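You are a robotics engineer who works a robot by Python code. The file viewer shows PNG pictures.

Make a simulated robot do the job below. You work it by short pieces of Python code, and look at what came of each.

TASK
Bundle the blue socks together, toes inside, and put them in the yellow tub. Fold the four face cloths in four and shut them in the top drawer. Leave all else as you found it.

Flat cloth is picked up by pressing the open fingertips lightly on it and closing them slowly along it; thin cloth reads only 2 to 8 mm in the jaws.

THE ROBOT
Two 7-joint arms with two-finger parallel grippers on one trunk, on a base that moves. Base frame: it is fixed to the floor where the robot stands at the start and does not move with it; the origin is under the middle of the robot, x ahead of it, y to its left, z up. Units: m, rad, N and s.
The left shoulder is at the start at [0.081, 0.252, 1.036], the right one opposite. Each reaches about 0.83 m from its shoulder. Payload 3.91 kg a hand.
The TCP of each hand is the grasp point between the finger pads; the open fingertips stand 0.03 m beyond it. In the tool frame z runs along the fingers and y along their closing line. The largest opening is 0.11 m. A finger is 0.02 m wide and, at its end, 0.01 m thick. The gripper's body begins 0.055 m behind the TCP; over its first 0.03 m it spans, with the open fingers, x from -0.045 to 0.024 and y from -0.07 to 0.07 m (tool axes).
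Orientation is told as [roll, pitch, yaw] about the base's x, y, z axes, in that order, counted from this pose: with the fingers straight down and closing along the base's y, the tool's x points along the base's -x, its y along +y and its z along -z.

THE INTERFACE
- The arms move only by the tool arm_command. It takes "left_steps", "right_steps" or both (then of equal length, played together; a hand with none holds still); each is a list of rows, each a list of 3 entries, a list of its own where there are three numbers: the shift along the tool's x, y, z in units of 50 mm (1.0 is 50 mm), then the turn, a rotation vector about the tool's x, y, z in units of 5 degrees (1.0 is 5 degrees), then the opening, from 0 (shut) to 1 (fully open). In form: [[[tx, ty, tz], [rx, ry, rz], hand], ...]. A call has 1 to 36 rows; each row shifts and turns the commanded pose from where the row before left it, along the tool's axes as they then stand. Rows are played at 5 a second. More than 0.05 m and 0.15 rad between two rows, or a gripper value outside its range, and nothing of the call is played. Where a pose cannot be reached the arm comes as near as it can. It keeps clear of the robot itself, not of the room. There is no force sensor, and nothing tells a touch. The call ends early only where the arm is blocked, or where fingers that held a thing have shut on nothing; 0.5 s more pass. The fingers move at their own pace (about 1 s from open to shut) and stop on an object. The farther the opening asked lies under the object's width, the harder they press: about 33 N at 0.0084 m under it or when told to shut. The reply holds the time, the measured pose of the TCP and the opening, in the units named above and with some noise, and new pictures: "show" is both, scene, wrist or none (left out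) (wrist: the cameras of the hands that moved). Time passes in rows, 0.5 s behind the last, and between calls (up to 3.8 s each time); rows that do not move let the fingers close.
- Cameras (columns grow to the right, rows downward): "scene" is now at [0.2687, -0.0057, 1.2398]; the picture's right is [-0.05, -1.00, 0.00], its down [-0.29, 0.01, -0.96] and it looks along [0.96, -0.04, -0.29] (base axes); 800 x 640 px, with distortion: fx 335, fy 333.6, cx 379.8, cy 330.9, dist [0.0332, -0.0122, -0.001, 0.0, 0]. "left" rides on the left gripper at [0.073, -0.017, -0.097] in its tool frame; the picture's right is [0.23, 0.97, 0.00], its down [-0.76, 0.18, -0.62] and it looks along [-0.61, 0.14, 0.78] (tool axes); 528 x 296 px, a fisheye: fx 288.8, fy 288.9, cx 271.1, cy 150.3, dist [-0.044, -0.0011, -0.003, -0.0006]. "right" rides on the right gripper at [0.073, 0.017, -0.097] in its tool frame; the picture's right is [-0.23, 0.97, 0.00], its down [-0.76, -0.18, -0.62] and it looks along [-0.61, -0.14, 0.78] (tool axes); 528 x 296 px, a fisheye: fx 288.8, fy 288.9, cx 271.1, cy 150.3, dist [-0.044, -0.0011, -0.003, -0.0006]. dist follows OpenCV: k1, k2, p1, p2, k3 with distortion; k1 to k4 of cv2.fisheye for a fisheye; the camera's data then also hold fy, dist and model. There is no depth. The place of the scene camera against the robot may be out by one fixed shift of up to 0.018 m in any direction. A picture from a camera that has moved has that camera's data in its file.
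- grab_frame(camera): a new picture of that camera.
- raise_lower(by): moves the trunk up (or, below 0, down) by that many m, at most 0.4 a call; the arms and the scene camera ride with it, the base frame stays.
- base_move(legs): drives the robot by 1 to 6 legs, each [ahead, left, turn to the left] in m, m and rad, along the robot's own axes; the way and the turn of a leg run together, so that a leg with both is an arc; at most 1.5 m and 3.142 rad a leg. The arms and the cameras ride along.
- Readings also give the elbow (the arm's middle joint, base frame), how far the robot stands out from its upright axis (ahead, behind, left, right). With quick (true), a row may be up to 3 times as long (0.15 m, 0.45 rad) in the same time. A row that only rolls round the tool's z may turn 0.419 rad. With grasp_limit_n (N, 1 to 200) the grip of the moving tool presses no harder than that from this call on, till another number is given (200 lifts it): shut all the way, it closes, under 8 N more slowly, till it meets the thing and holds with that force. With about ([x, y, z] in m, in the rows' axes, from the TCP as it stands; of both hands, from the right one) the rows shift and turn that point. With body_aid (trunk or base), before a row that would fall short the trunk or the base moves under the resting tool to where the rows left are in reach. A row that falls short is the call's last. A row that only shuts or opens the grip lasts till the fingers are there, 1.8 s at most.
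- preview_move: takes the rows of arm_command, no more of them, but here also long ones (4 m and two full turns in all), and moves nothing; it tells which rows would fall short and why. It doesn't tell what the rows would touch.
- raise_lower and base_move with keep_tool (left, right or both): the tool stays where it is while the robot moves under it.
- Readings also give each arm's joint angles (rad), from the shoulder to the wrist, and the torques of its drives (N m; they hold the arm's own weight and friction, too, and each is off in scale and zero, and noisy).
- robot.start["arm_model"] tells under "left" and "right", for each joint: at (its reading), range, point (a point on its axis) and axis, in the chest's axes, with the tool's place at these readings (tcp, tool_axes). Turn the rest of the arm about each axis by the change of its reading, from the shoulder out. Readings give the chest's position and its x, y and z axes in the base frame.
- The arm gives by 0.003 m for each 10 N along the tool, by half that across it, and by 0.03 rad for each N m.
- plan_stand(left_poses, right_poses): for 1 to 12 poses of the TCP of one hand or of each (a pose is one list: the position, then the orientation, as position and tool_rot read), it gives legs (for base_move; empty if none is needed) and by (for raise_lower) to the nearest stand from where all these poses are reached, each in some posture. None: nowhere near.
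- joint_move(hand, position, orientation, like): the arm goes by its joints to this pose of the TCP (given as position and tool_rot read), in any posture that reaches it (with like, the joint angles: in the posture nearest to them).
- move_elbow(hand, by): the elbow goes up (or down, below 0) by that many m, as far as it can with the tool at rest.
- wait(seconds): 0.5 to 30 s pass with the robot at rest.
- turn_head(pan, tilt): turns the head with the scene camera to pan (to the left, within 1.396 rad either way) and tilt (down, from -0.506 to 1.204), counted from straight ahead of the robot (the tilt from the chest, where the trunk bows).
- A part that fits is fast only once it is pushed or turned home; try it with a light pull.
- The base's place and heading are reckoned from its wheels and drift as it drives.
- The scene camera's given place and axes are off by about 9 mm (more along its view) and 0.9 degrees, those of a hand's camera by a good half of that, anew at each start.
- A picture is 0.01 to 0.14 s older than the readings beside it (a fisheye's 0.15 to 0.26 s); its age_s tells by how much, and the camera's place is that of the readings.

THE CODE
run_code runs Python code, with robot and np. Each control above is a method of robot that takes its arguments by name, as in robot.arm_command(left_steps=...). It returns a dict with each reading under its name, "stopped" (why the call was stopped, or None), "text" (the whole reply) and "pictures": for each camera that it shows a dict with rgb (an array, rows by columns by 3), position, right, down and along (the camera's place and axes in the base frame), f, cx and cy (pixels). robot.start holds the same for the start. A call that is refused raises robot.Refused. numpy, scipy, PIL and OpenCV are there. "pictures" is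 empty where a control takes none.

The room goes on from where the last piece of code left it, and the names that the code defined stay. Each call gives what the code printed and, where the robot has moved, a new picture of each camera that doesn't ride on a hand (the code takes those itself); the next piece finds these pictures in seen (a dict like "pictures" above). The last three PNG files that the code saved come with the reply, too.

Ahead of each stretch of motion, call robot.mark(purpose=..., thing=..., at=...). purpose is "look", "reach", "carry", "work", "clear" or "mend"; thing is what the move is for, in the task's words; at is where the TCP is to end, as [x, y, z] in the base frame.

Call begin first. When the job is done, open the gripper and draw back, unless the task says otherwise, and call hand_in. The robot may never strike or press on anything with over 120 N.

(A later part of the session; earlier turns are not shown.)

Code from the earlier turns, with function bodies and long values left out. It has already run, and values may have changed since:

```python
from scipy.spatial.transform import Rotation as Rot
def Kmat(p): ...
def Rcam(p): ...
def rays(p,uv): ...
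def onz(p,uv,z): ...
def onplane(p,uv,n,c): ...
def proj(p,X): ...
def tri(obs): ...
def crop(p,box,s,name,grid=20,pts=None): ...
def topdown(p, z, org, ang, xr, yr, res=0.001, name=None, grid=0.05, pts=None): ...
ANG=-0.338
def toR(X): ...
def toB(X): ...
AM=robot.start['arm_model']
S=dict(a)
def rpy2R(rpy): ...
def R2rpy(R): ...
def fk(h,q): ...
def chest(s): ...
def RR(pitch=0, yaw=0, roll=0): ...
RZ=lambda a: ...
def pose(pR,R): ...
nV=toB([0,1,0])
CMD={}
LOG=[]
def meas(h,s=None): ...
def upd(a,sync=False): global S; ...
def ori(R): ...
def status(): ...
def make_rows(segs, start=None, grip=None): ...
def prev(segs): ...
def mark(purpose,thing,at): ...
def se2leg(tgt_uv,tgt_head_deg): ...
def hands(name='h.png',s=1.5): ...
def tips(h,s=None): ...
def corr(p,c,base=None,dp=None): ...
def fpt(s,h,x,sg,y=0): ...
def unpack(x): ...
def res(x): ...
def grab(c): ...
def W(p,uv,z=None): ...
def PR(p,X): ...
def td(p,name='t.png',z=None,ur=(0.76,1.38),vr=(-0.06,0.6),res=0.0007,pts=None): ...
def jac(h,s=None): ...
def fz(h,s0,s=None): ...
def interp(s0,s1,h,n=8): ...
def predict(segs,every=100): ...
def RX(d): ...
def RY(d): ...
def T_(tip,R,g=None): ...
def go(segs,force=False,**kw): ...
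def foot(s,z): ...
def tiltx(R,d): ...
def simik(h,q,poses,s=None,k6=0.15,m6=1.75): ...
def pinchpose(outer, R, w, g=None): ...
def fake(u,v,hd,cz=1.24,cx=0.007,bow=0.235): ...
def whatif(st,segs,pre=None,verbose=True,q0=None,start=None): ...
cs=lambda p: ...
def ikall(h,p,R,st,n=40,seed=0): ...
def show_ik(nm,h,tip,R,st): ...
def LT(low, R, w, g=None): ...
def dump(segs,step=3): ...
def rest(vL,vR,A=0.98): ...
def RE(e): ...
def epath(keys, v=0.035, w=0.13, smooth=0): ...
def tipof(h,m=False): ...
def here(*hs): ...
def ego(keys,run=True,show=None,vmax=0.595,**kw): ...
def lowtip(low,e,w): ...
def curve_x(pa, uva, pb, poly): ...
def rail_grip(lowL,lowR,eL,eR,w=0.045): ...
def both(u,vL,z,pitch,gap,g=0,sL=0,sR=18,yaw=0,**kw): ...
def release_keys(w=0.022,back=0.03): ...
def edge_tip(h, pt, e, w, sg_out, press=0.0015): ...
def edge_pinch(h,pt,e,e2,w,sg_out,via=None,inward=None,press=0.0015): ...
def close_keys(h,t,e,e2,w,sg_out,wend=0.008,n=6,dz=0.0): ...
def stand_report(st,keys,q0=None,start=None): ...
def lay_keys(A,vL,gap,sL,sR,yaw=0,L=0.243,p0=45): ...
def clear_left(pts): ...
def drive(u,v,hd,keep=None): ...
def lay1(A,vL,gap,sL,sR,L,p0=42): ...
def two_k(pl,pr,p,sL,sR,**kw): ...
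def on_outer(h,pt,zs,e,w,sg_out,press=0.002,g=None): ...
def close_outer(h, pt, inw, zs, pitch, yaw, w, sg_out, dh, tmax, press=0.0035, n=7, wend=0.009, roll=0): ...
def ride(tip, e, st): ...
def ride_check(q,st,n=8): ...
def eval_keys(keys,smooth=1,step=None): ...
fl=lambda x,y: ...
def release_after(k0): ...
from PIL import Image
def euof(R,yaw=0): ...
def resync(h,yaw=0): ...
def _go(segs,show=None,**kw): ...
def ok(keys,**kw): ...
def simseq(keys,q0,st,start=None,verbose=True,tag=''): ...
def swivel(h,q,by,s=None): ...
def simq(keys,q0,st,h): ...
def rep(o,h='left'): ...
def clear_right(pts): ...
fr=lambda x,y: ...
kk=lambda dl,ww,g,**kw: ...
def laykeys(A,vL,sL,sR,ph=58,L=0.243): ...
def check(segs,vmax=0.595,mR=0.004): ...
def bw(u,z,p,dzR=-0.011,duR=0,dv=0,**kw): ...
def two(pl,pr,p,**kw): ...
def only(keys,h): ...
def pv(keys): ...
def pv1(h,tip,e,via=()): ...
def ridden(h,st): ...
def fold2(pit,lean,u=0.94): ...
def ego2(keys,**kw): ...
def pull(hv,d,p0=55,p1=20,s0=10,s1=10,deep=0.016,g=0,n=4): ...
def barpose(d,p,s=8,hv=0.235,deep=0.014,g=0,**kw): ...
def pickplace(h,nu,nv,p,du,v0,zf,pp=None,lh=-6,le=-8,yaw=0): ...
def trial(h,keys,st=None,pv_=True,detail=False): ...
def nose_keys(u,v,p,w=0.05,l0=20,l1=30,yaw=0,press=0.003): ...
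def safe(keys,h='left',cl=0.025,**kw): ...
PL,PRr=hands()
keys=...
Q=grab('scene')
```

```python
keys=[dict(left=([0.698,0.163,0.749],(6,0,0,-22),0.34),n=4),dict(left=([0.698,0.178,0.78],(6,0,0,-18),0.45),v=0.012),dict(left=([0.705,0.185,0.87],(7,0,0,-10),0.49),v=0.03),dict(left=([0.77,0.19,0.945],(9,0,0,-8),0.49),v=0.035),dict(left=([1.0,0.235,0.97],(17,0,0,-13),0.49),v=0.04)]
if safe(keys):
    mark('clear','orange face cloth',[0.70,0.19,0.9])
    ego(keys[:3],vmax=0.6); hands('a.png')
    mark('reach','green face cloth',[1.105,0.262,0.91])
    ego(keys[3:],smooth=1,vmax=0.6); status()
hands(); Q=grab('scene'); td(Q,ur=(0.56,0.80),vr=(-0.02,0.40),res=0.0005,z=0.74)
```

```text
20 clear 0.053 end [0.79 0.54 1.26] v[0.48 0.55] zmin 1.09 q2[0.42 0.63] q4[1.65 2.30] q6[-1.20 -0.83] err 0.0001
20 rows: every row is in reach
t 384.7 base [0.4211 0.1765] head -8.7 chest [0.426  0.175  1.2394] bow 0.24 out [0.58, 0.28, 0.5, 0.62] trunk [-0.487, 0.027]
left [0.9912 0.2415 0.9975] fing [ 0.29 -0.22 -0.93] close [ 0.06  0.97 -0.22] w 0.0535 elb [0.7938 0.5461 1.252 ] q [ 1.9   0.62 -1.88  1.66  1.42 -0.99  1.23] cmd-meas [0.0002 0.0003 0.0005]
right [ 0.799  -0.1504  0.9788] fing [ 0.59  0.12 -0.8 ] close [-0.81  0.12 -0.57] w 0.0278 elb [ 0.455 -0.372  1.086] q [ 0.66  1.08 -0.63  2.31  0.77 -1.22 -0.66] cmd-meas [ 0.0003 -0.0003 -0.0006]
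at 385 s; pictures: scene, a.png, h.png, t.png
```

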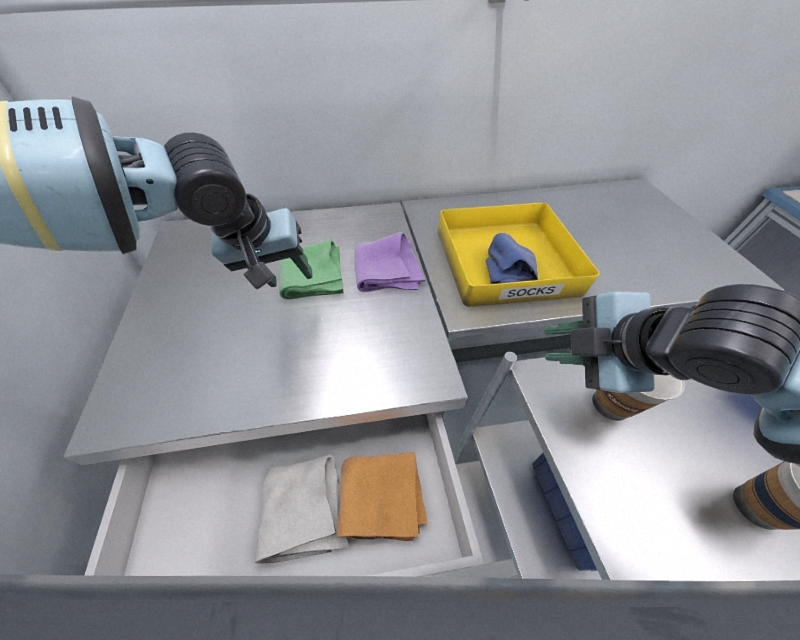

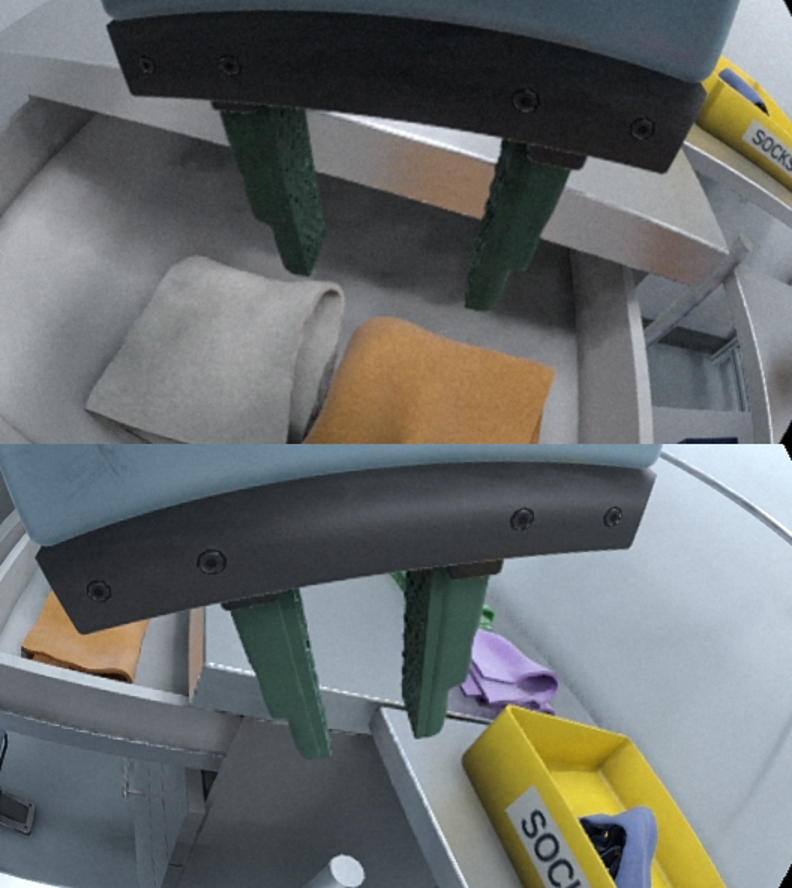

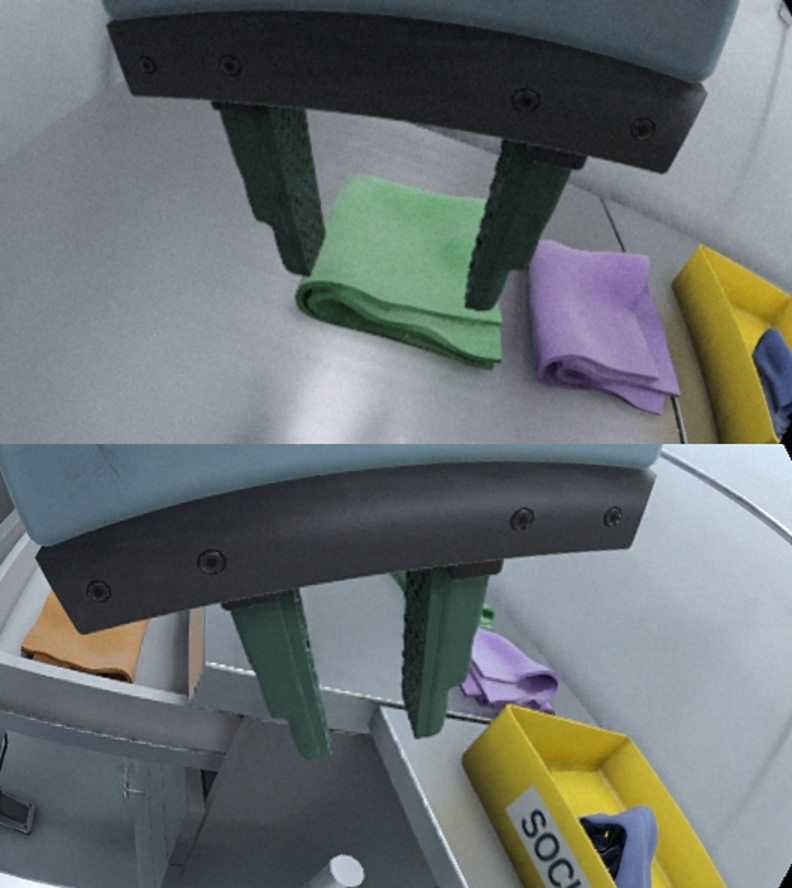

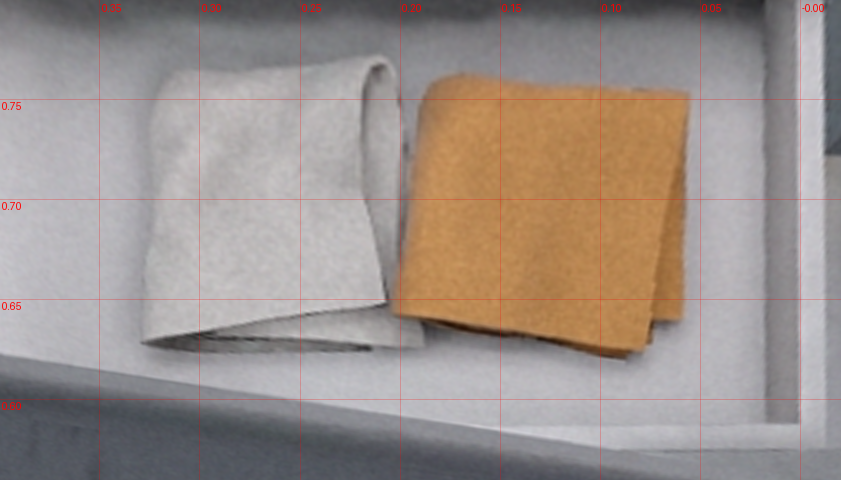

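```python
PL,PRr=hands()
print(W(PL,[fl(297,298),fl(325,235),fl(345,183)],0.885))
k0,ck=nose_keys(1.118,0.277,19,w=0.054,l0=16.5,l1=34); t0,e0,g0=k0['left']
ap=[dict(left=(t0+[-0.01,0.002,0.055],e0,g0),v=0.035),dict(left=(t0+[0,0,0.012],e0,g0),v=0.015)]
if safe(ap+[k0]+ck):
    ego(ap,smooth=1,vmax=0.6); s0=dict(S)
    ego([dict(k0,v=0.006)],vmax=0.6); print('touch N',round(fz('left',s0),1),meas('left')[0]-CMD['left'][0])
    hands(); Q=grab('scene')
```

```text
[[1.0459 0.2717 0.885 ]
 [1.1055 0.2711 0.885 ]
 [1.1727 0.2732 0.885 ]]
18 clear 0.056 end [0.79 0.5  1.14] v[0.49 0.54] zmin 1.14 q2[0.43 0.61] q4[0.91 1.55] q6[-0.96 -0.76] err 0.0002
18 rows: every row is in reach
touch N 7.0 [0.0005 0.0006 0.0039]
at 387 s; pictures: scene, h.png
```

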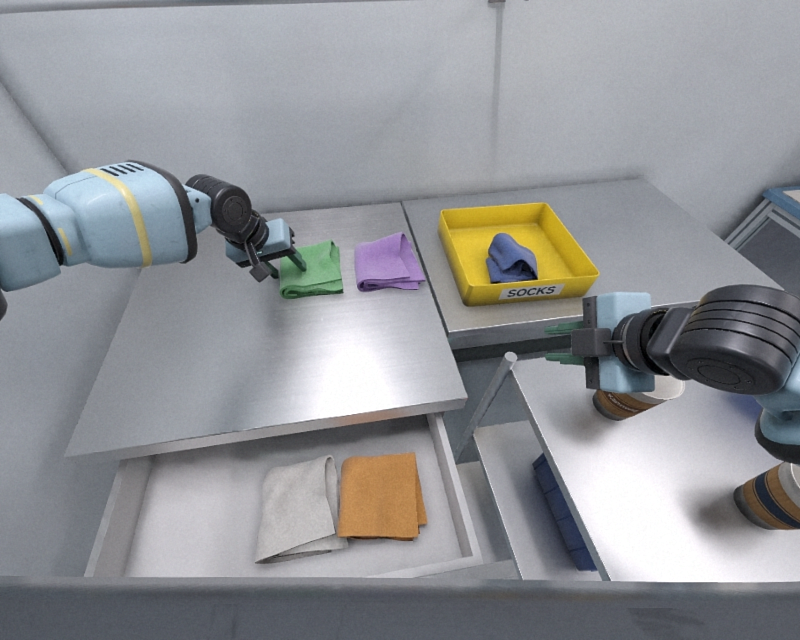

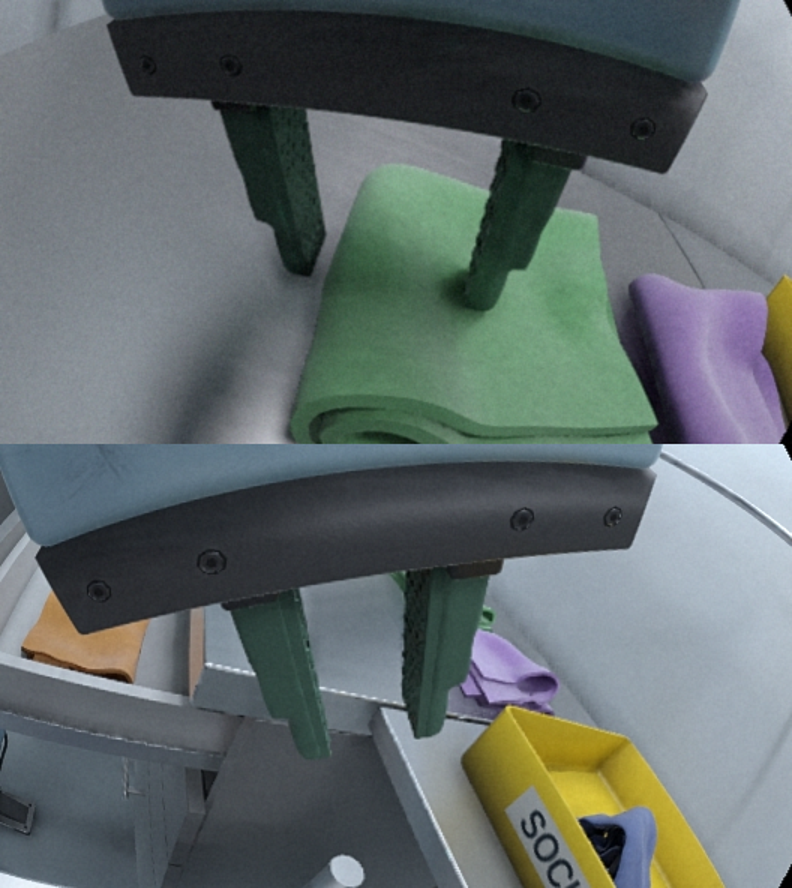

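```python
ego(ck,vmax=0.6); print('w',S['left_gripper_width'],'N',round(fz('left',s0),1),meas('left')[0]-CMD['left'][0])
hands('a.png'); tl,el,_=ck[-1]['left']; print(tl)
mark('carry','green face cloth',[0.70,0.29,0.80])
keys=[dict(left=(tl+[0,-0.003,0.035],(19,0,0,-29),0),v=0.012),dict(left=(tl+[0,-0.010,0.07],(19,0,0,-23),0),v=0.015)]
if S['left_gripper_width']>0.007 and safe(keys):
    ego(keys,vmax=0.6); print('w',S['left_gripper_width'])
hands(); Q=grab('scene'); crop(Q,(240,200,400,320),5,'c.png')
```

```text
w 0.0097 N 4.5 [ 0.0007 -0.0003  0.002 ]
[1.1145 0.2359 0.8848]
6 clear 0.059 end [0.81 0.5  1.2 ] v[0.50 0.51] zmin 1.15 q2[0.47 0.49] q4[0.95 1.07] q6[-0.87 -0.77] err 0.0000
6 rows: every row is in reach
w 0.0088
at 392 s; pictures: scene, a.png, h.png, c.png
```

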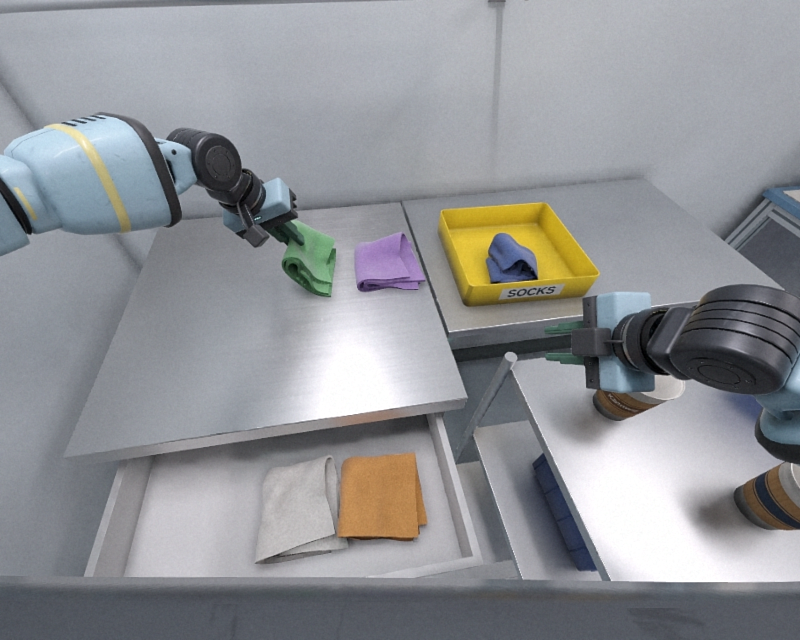

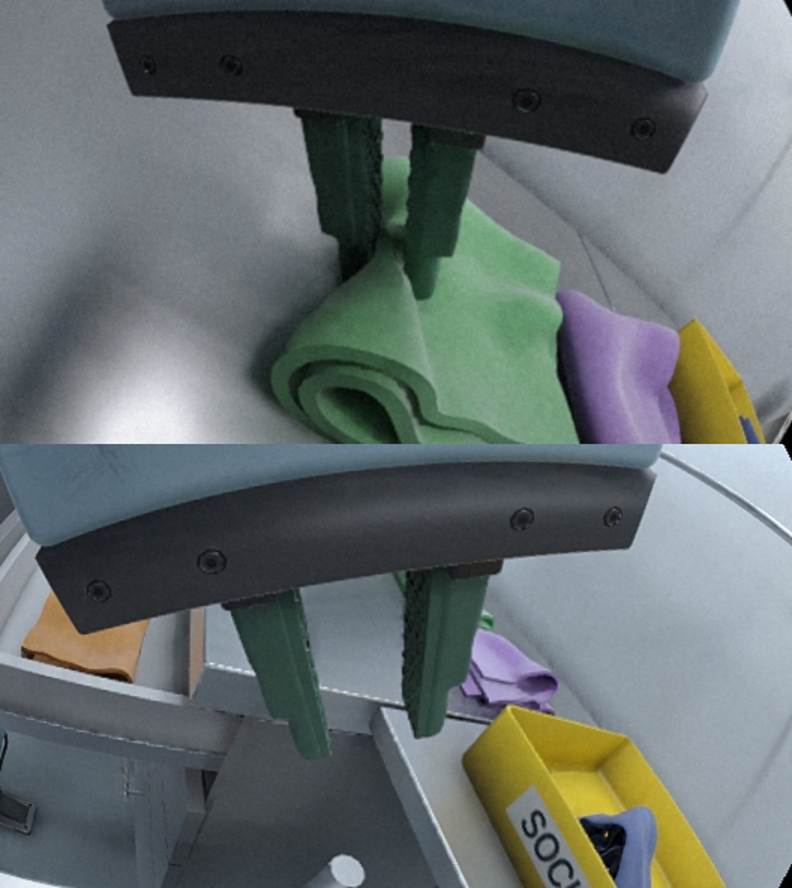

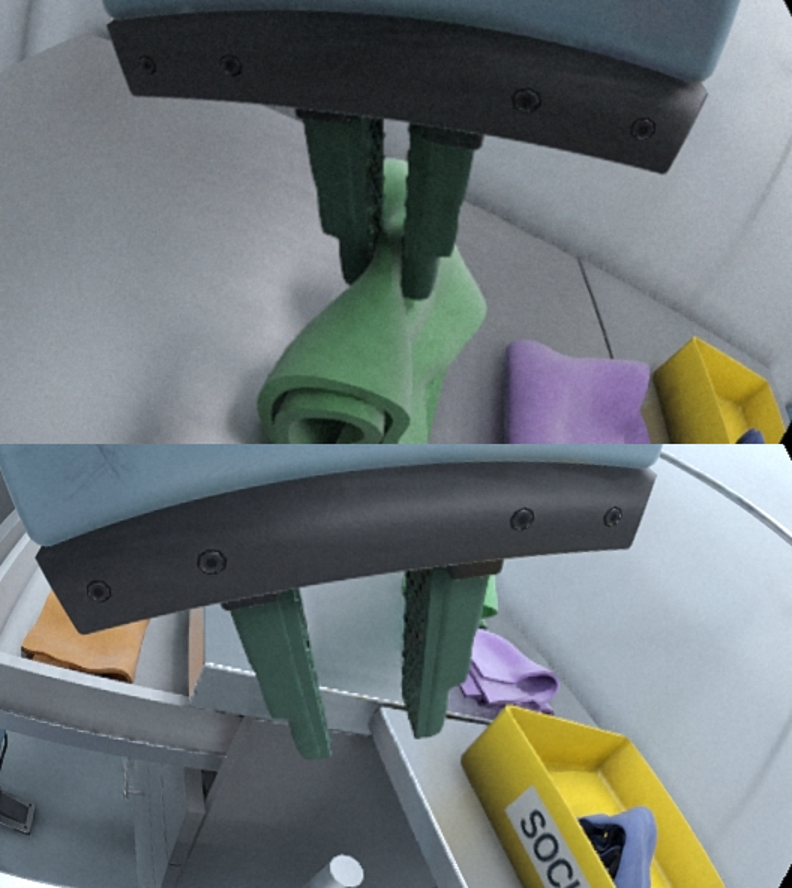

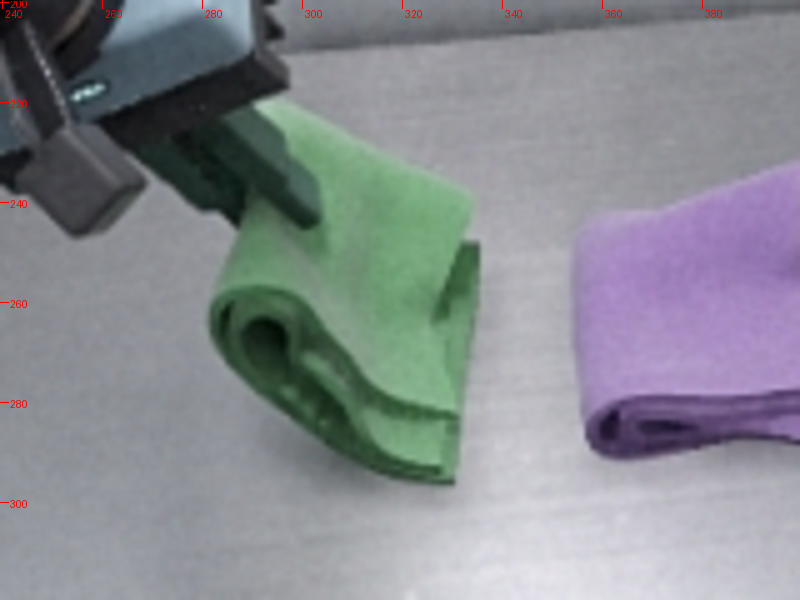

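```python
keys=[dict(left=([1.10,0.20,1.012],(19,0,0,-16),0),v=0.018),dict(left=([1.02,0.17,1.02],(17,0,0,-12),0),v=0.022),dict(left=([0.75,0.145,1.015],(12,0,0,-7),0),v=0.028),dict(left=([0.70,0.15,0.99],(11,0,0,-6),0),v=0.016),dict(left=([0.695,0.185,0.915],(11,0,0,-7),0),v=0.018)]
lay=[dict(left=([0.696,0.212,0.875],(12,0,0,-9),0),v=0.012),dict(left=([0.698,0.24,0.845],(13,0,0,-11),0),v=0.011),dict(left=([0.70,0.275,0.808],(14,0,0,-13),0),v=0.012),dict(left=([0.702,0.297,0.773],(15,0,0,-15),0),v=0.011)]
o=trial('left',keys+lay,pv_=False); print([int(1000*clear_left(x[1])) for x in o])
if safe(keys,smooth=1):
    ego(keys,smooth=1,vmax=0.6); status()
hands(); Q=grab('scene'); crop(Q,(260,430,420,580),6,'c.png')
```

```text
left clear 0.022 end [0.75 0.6  1.13] v[0.42 0.60] zmin 1.13 q2[0.24 0.78] q4[1.08 2.43] q6[-1.26 -0.86] err 0.0000 
[60, 60, 60, 60, 60, 60, 60, 60, 60, 60, 60, 60, 60, 60, 60, 60, 60, 60, 60, 60, 60, 60, 60, 60, 60, 60, 60, 60, 60, 60, 60, 60, 60, 60, 60, 60, 60, 60, 60, 57, 52, 46, 39, 33, 27, 21]
27 clear 0.059 end [0.82 0.44 1.26] v[0.42 0.49] zmin 1.22 q2[0.24 0.46] q4[1.10 2.40] q6[-1.26 -0.89] err 0.0000
27 rows: every row is in reach
t 397.8 base [0.4212 0.1766] head -8.7 chest [0.426  0.1753 1.2398] bow 0.24 out [0.46, 0.28, 0.4, 0.62] trunk [-0.487, 0.027]
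left [0.689  0.1893 0.9433] fing [ 0.19 -0.12 -0.97] close [ 0.02  0.99 -0.12] w 0.0085 elb [0.817  0.4407 1.256 ] q [ 1.92  0.29 -2.09  2.4   1.03 -1.22  2.37] cmd-meas [ 0.0003 -0.0006  0.0009]
right [ 0.7995 -0.1507  0.9792] fing [ 0.59  0.12 -0.8 ] close [-0.81  0.12 -0.58] w 0.0278 elb [ 0.4551 -0.372   1.087 ] q [ 0.66  1.08 -0.63  2.31  0.77 -1.22 -0.66] cmd-meas [-0.0002  0.     -0.001 ]
at 399 s; pictures: scene, h.png, c.png
```

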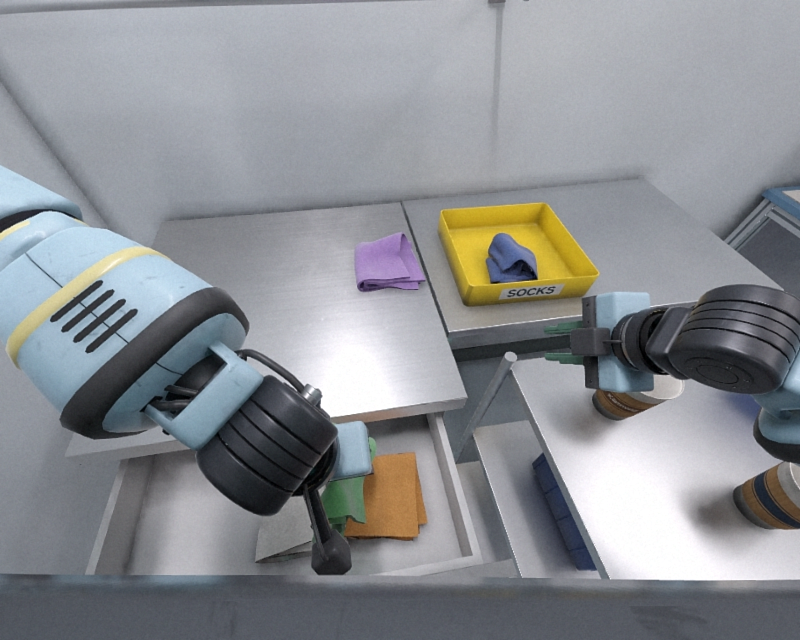

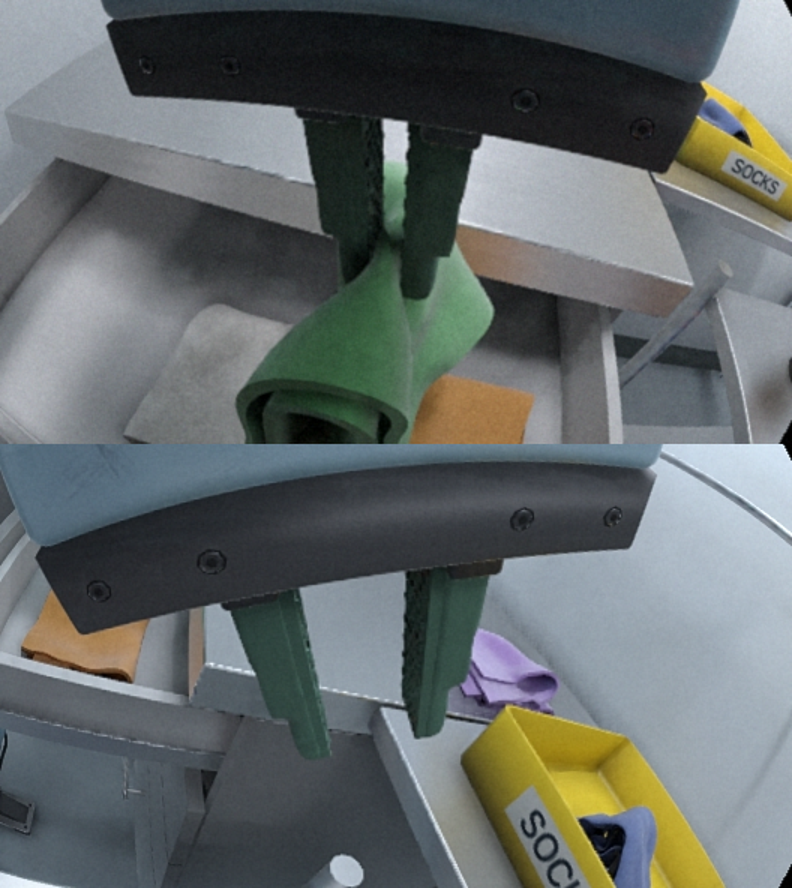

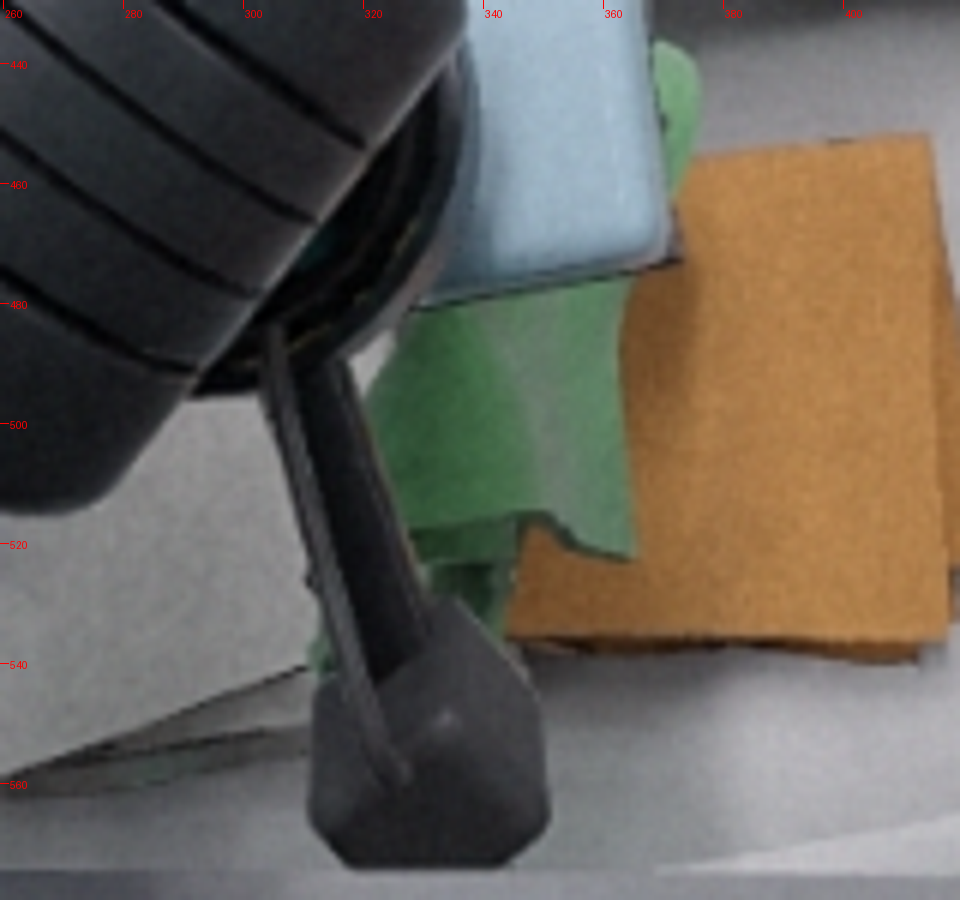

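```python
lay=[dict(left=([0.697,0.168,0.88],(11,0,0,-18),0),v=0.013,w=0.06),dict(left=([0.698,0.185,0.851],(11,0,0,-19),0),v=0.011),dict(left=([0.70,0.24,0.828],(12,0,0,-17),0),v=0.011),dict(left=([0.702,0.277,0.80],(13,0,0,-15),0),v=0.011),dict(left=([0.703,0.297,0.773],(14,0,0,-14),0),v=0.010)]
o=trial('left',lay,pv_=False); print([int(1000*clear_left(x[1])) for x in o],[round(x[0][3],2) for x in o])
if max(x[0][3] for x in o)<2.44 and min(clear_left(x[1]) for x in o)>0.018 and ok(lay,smooth=1):
    ego(lay,smooth=1,vmax=0.602); status()
hands(); Q=grab('scene'); crop(Q,(220,430,400,580),5,'c.png')
```

```text
left clear 0.024 end [0.75 0.6  1.14] v[0.44 0.60] zmin 1.14 q2[0.29 0.77] q4[2.32 2.40] q6[-1.22 -1.03] err 0.0002 
[60, 60, 60, 60, 60, 60, 60, 60, 60, 60, 60, 60, 60, 59, 57, 54, 50, 46, 41, 36, 33, 29, 26, 23] [np.float64(2.4), np.float64(2.4), np.float64(2.4), np.float64(2.4), np.float64(2.39), np.float64(2.38), np.float64(2.38), np.float64(2.37), np.float64(2.37), np.float64(2.37), np.float64(2.38), np.float64(2.39), np.float64(2.39), np.float64(2.4), np.float64(2.4), np.float64(2.4), np.float64(2.39), np.float64(2.39), np.float64(2.38), np.float64(2.37), np.float64(2.36), np.float64(2.35), np.float64(2.33), np.float64(2.32)]
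23 rows: every row is in reach
t 404.0 base [0.4212 0.1765] head -8.7 chest [0.4261 0.1753 1.2396] bow 0.24 out [0.46, 0.28, 0.56, 0.62] trunk [-0.487, 0.027]
left [0.6963 0.3039 0.8009] fing [ 0.24 -0.25 -0.94] close [ 0.06  0.97 -0.24] w 0.0085 elb [0.7274 0.6171 1.116 ] q [ 1.37  0.84 -2.17  2.31  0.3  -1.06  2.04] cmd-meas [-0.0004  0.0004  0.0003]
right [ 0.7991 -0.1507  0.9781] fing [ 0.59  0.12 -0.8 ] close [-0.81  0.12 -0.57] w 0.0278 elb [ 0.4552 -0.372   1.0862] q [ 0.66  1.08 -0.63  2.31  0.77 -1.22 -0.66] cmd-meas [0.0002 0.0001 0.0001]
at 404 s; pictures: scene, h.png, c.png
```

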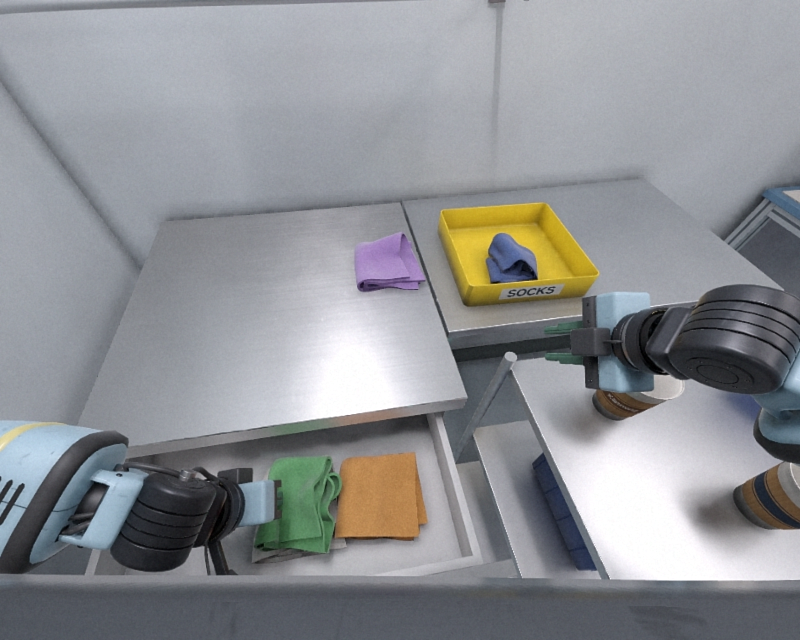

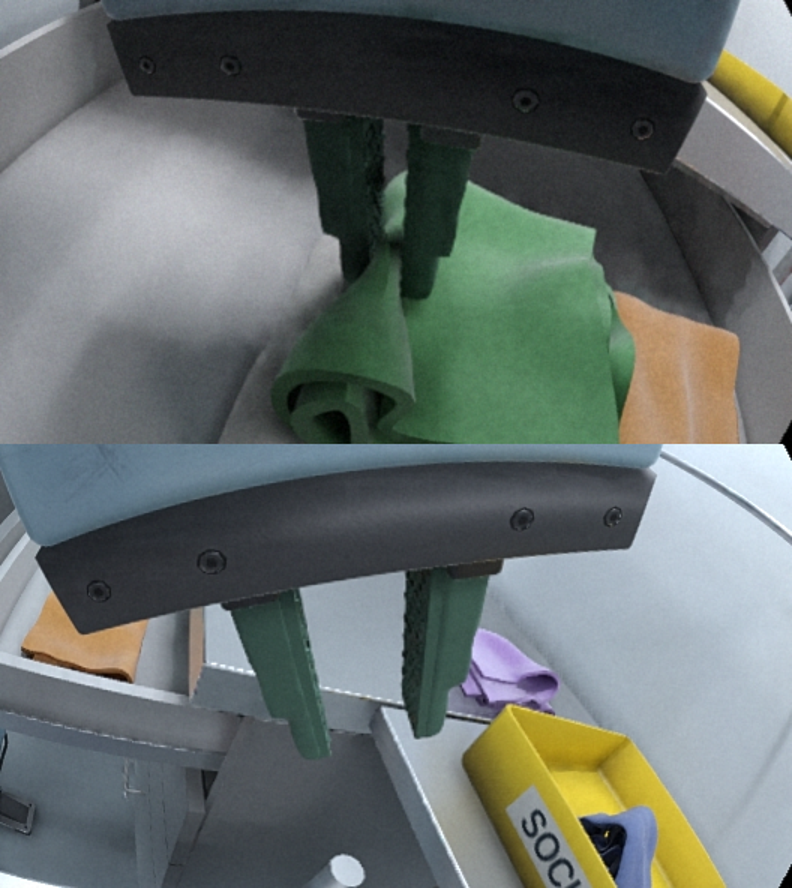

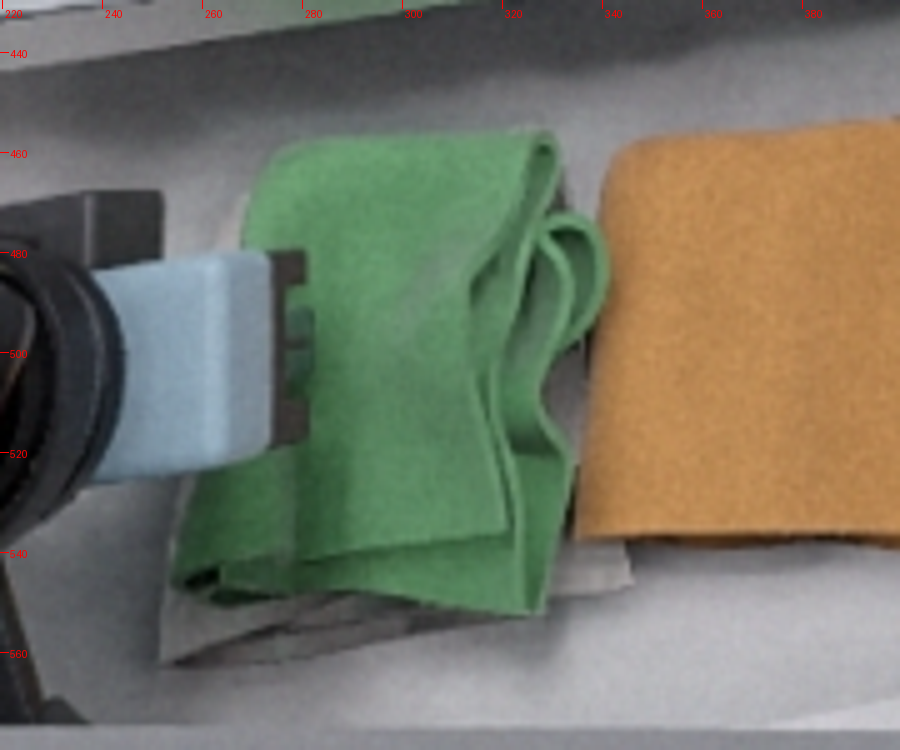

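```python
print('pred',np.round(o[-1][0],2),np.round(o[-1][1][3],3),' real',S['left_joint angles'])
print([round(x[0][2],2) for x in o])
l0=LOG[-2]; q0=np.array(l0['left_joint angles']); p0,R0=meas('left',l0); e0=euof(R0); kk0=dict(left=(p0+0.03*R0[:,2],e0,0))
def simik2(h,q,poses,s=None,k=0.75,mg=None):
    s=s or S; c,Rc=chest(s); c=toR(c); Rc=RZ(-ANG)@Rc; q=np.array(q,float); rng=np.array(AM[h]['range']); out=[]
    mg=np.full(7,0.257) if mg is None else np.array(mg)
    for pt,Rt,*_ in poses:
        for it in range(14):
            p,R,pts,axs=fk(h,q); e=np.r_[Rc.T@(pt-c)-p,Rot.from_matrix(Rc.T@Rt@R.T).as_rotvec()]
            J=np.vstack([np.cross(axs,p-pts).T,axs.T])
            if it==0:
                g=-(np.maximum(q-(rng[:,1]-mg),0)+np.minimum(q-(rng[:,0]+mg),0)); n=np.linalg.svd(J)[2][-1]; q=q+n*(n@g)*k; continue
            if np.abs(e).max()<2e-4: break
            dq=J.T@np.linalg.solve(J@J.T+1e-4*np.eye(6),e); q=np.clip(q+dq*min(1,0.2/np.abs(dq).max()),rng[:,0],rng[:,1])
        p,R,pts,axs=fk(h,q); out.append((q.copy(),c+pts@Rc.T,float(np.linalg.norm(c+Rc@p-pt))))
    return out
sg=epath([kk0]+lay,smooth=1); rows,traj=make_rows(sg,start={'left':(p0,R0)})
for m3,k_ in((0.257,0.75),(0.4,0.75),(0.45,0.75),(0.5,0.75),(0.5,0.3),(0.6,0.3),(0.7,0.15)):
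    mg=np.full(7,0.257); mg[2]=m3; oo=simik2('left',q0,traj['left'][1:],k=k_,mg=mg); print(m3,k_,np.round(oo[-1][0],2),np.round(oo[-1][1][3],3))
```

```text
pred [ 1.48  0.77 -2.31  2.32  0.28 -1.03  2.17] [0.749 0.598 1.136]  real [1.367, 0.836, -2.166, 2.313, 0.305, -1.056, 2.039]
[np.float64(-2.09), np.float64(-2.11), np.float64(-2.13), np.float64(-2.14), np.float64(-2.16), np.float64(-2.18), np.float64(-2.2), np.float64(-2.21), np.float64(-2.23), np.float64(-2.25), np.float64(-2.27), np.float64(-2.29), np.float64(-2.31), np.float64(-2.32), np.float64(-2.33), np.float64(-2.33), np.float64(-2.33), np.float64(-2.33), np.float64(-2.33), np.float64(-2.33), np.float64(-2.32), np.float64(-2.32), np.float64(-2.32), np.float64(-2.31)]
0.257 0.75 [ 1.53  0.74 -2.36  2.31  0.28 -1.02  2.22] [0.757 0.591 1.142]
0.4 0.75 [ 1.4   0.82 -2.21  2.31  0.3  -1.05  2.08] [0.734 0.612 1.122]
0.45 0.75 [ 1.36  0.84 -2.15  2.31  0.31 -1.06  2.03] [0.726 0.617 1.115]
0.5 0.75 [ 1.31  0.86 -2.1   2.31  0.32 -1.08  1.99] [0.719 0.623 1.109]
0.5 0.3 [ 1.39  0.82 -2.2   2.31  0.3  -1.05  2.07] [0.732 0.613 1.12 ]
0.6 0.3 [ 1.3   0.86 -2.09  2.31  0.32 -1.08  1.99] [0.717 0.623 1.107]
0.7 0.15 [ 1.35  0.84 -2.14  2.31  0.31 -1.07  2.02] [0.725 0.619 1.114]
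at 404 s; pictures: none, as the robot has not moved
```

```python
_simik_old=simik
def simik(h,q,poses,s=None,k6=0.15,m6=1.75):
    s=s or S; c,Rc=chest(s); c=toR(c); Rc=RZ(-ANG)@Rc; q=np.array(q,float); rng=np.array(AM[h]['range']); out=[]
    mg=np.full(7,0.257); mg[2]=0.44
    for pt,Rt,*_ in poses:
        for it in range(14):
            p,R,pts,axs=fk(h,q); e=np.r_[Rc.T@(pt-c)-p,Rot.from_matrix(Rc.T@Rt@R.T).as_rotvec()]
            J=np.vstack([np.cross(axs,p-pts).T,axs.T]); w=np.ones(7)
            if it==0:
                g=-(np.maximum(q-(rng[:,1]-mg),0)+np.minimum(q-(rng[:,0]+mg),0)); n=np.linalg.svd(J)[2][-1]; q=q+n*(n@g)*k6*5; continue
            if np.abs(e).max()<2e-4: break
            for k in range(2):
                dq=(w[:,None]*J.T)@np.linalg.solve((J*w)@J.T+1e-4*np.eye(6),e)
                lim=((q+dq>rng[:,1]-0.06)&(dq>0))|((q+dq<rng[:,0]+0.06)&(dq<0))
                if not lim.any(): break
                w[lim]=1e-4
            q=np.clip(q+dq*min(1,0.2/np.abs(dq).max()),rng[:,0],rng[:,1])
        p,R,pts,axs=fk(h,q); out.append((q.copy(),c+pts@Rc.T,float(np.linalg.norm(c+Rc@p-pt))))
    return out
m1=[dict(left=([0.708,0.29,0.80],(13,0,0,-8),0),v=0.009),dict(left=([0.712,0.305,0.822],(12,0,0,0),0),v=0.009)]
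m2=[dict(left=([0.71,0.325,0.80],(12,0,0,1),0),v=0.009),dict(left=([0.708,0.338,0.768],(12,0,0,1),0),v=0.009)]
o=trial('left',m1+m2,detail=True); print([int(1000*clear_left(x[1])) for x in o])
```

```text
left clear 0.009 end [0.74 0.6  1.12] v[0.58 0.62] zmin 1.12 q2[0.72 0.84] q4[2.29 2.39] q6[-1.39 -1.06] err 0.0001 
    [ 1.35  0.84 -2.16  2.32  0.3  -1.06  2.03] [0.73 0.62 1.12] [0.65 0.35 0.98]
    [ 1.38  0.81 -2.13  2.34  0.4  -1.15  2.02] [0.74 0.61 1.12] [0.66 0.34 1.  ]
    [ 1.42  0.77 -2.1   2.36  0.49 -1.24  2.03] [0.75 0.59 1.12] [0.66 0.32 1.01]
    [ 1.47  0.74 -2.09  2.38  0.61 -1.34  2.02] [0.76 0.59 1.13] [0.66 0.31 1.03]
    [ 1.48  0.74 -2.09  2.38  0.65 -1.38  2.02] [0.76 0.58 1.14] [0.67 0.31 1.03]
    [ 1.46  0.76 -2.11  2.37  0.61 -1.36  2.01] [0.75 0.59 1.13] [0.66 0.32 1.02]
    [ 1.44  0.77 -2.14  2.34  0.58 -1.33  2.01] [0.75 0.59 1.13] [0.66 0.32 1.01]
    [ 1.41  0.78 -2.15  2.31  0.53 -1.3   2.  ] [0.74 0.6  1.12] [0.66 0.33 0.99]
15 rows: every row is in reach
[9, 12, 16, 20, 24, 27, 31, 34, 32, 30, 28, 26, 24, 23, 21, 19]
at 404 s; pictures: scene
```

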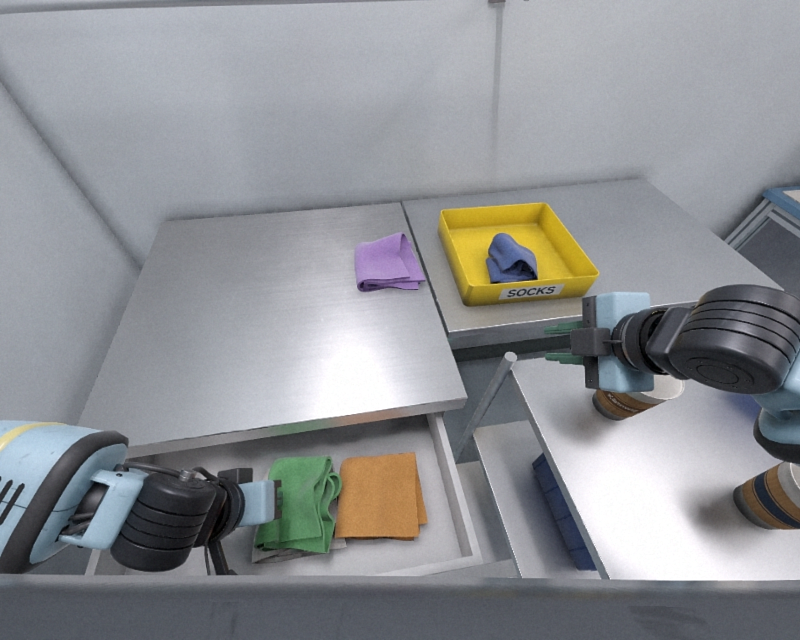

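```python
mark('mend','green face cloth',[0.706,0.305,0.851])
ego2(m1,smooth=1); status()
hands(); Q=grab('scene'); crop(Q,(220,430,400,580),5,'c.png')
```

```text
t 406.2 base [0.4211 0.1764] head -8.7 chest [0.4266 0.1751 1.2388] bow 0.24 out [0.46, 0.28, 0.53, 0.62] trunk [-0.487, 0.027]
left [0.7059 0.3046 0.851 ] fing [ 0.21 -0.   -0.98] close [-0.  1. -0.] w 0.0085 elb [0.7645 0.5783 1.1421] q [ 1.52  0.71 -2.1   2.39  0.68 -1.37  2.04] cmd-meas [-0.0002  0.0004  0.0003]
right [ 0.7992 -0.1508  0.9784] fing [ 0.59  0.12 -0.8 ] close [-0.81  0.12 -0.57] w 0.0278 elb [ 0.4552 -0.372   1.0862] q [ 0.66  1.08 -0.63  2.31  0.77 -1.22 -0.66] cmd-meas [ 0.0001  0.0001 -0.0002]
at 406 s; pictures: scene, h.png, c.png
```

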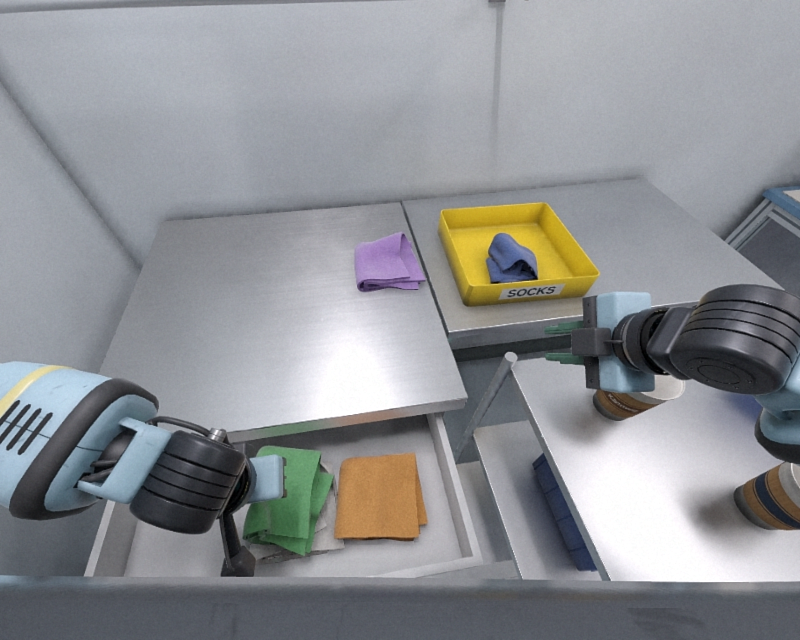

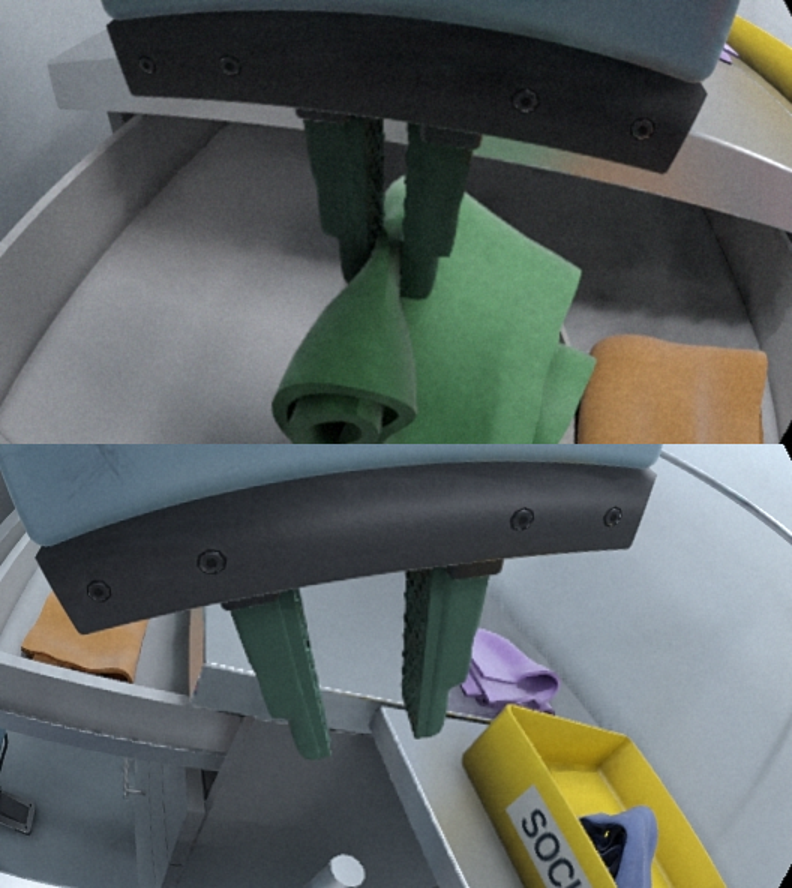

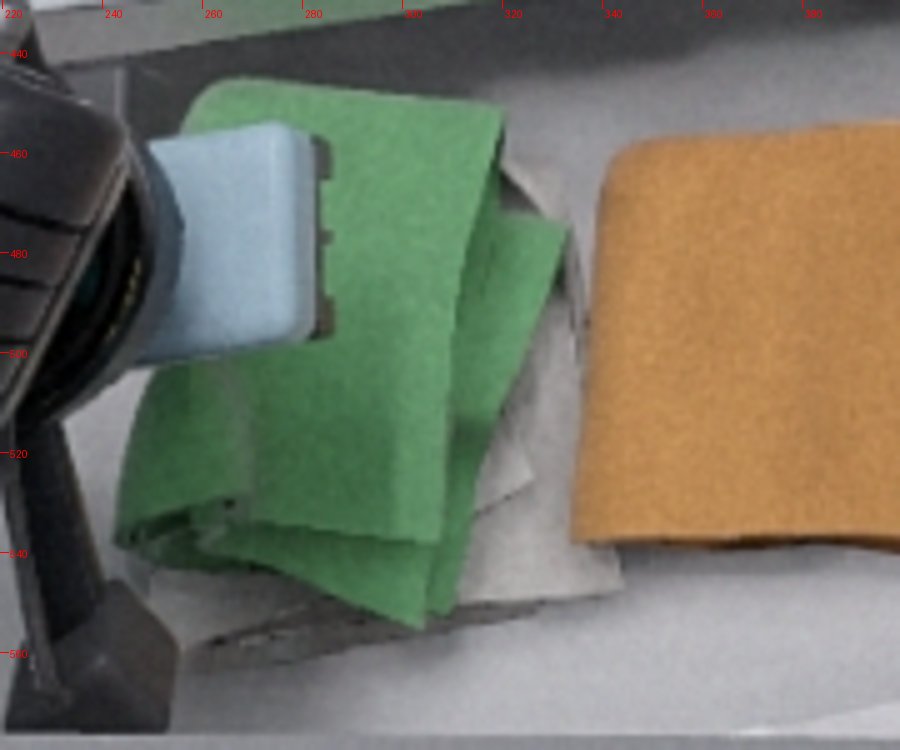

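```python
m2=[dict(left=([0.711,0.328,0.802],(13,0,0,1),0),v=0.009),dict(left=([0.708,0.345,0.768],(13,0,0,3),0),v=0.009)]
o=trial('left',m2); print([int(1000*clear_left(x[1])) for x in o])
if min(clear_left(x[1]) for x in o)>0.015:
    mark('mend','green face cloth',[0.701,0.343,0.797])
    ego2(m2,smooth=1); status()
hands(); Q=grab('scene'); crop(Q,(200,430,380,580),5,'c.png')
```

```text
left clear 0.020 end [0.74 0.6  1.12] v[0.58 0.60] zmin 1.12 q2[0.71 0.78] q4[2.29 2.39] q6[-1.37 -1.33] err 0.0001 
9 rows: every row is in reach
[36, 34, 31, 29, 26, 25, 24, 22, 21, 20]
t 408.6 base [0.4211 0.1764] head -8.7 chest [0.4259 0.1753 1.2395] bow 0.24 out [0.46, 0.28, 0.54, 0.62] trunk [-0.487, 0.027]
left [0.7012 0.3425 0.7966] fing [ 0.23  0.05 -0.97] close [-0.01  1.    0.05] w 0.0085 elb [0.7461 0.5941 1.1211] q [ 1.42  0.76 -2.2   2.29  0.51 -1.32  2.04] cmd-meas [0.0001 0.0009 0.0006]
right [ 0.7991 -0.1507  0.9783] fing [ 0.59  0.12 -0.8 ] close [-0.81  0.12 -0.57] w 0.0278 elb [ 0.4552 -0.372   1.0862] q [ 0.66  1.08 -0.63  2.31  0.77 -1.22 -0.66] cmd-meas [ 0.0002 -0.     -0.0001]
at 409 s; pictures: scene, h.png, c.png
```

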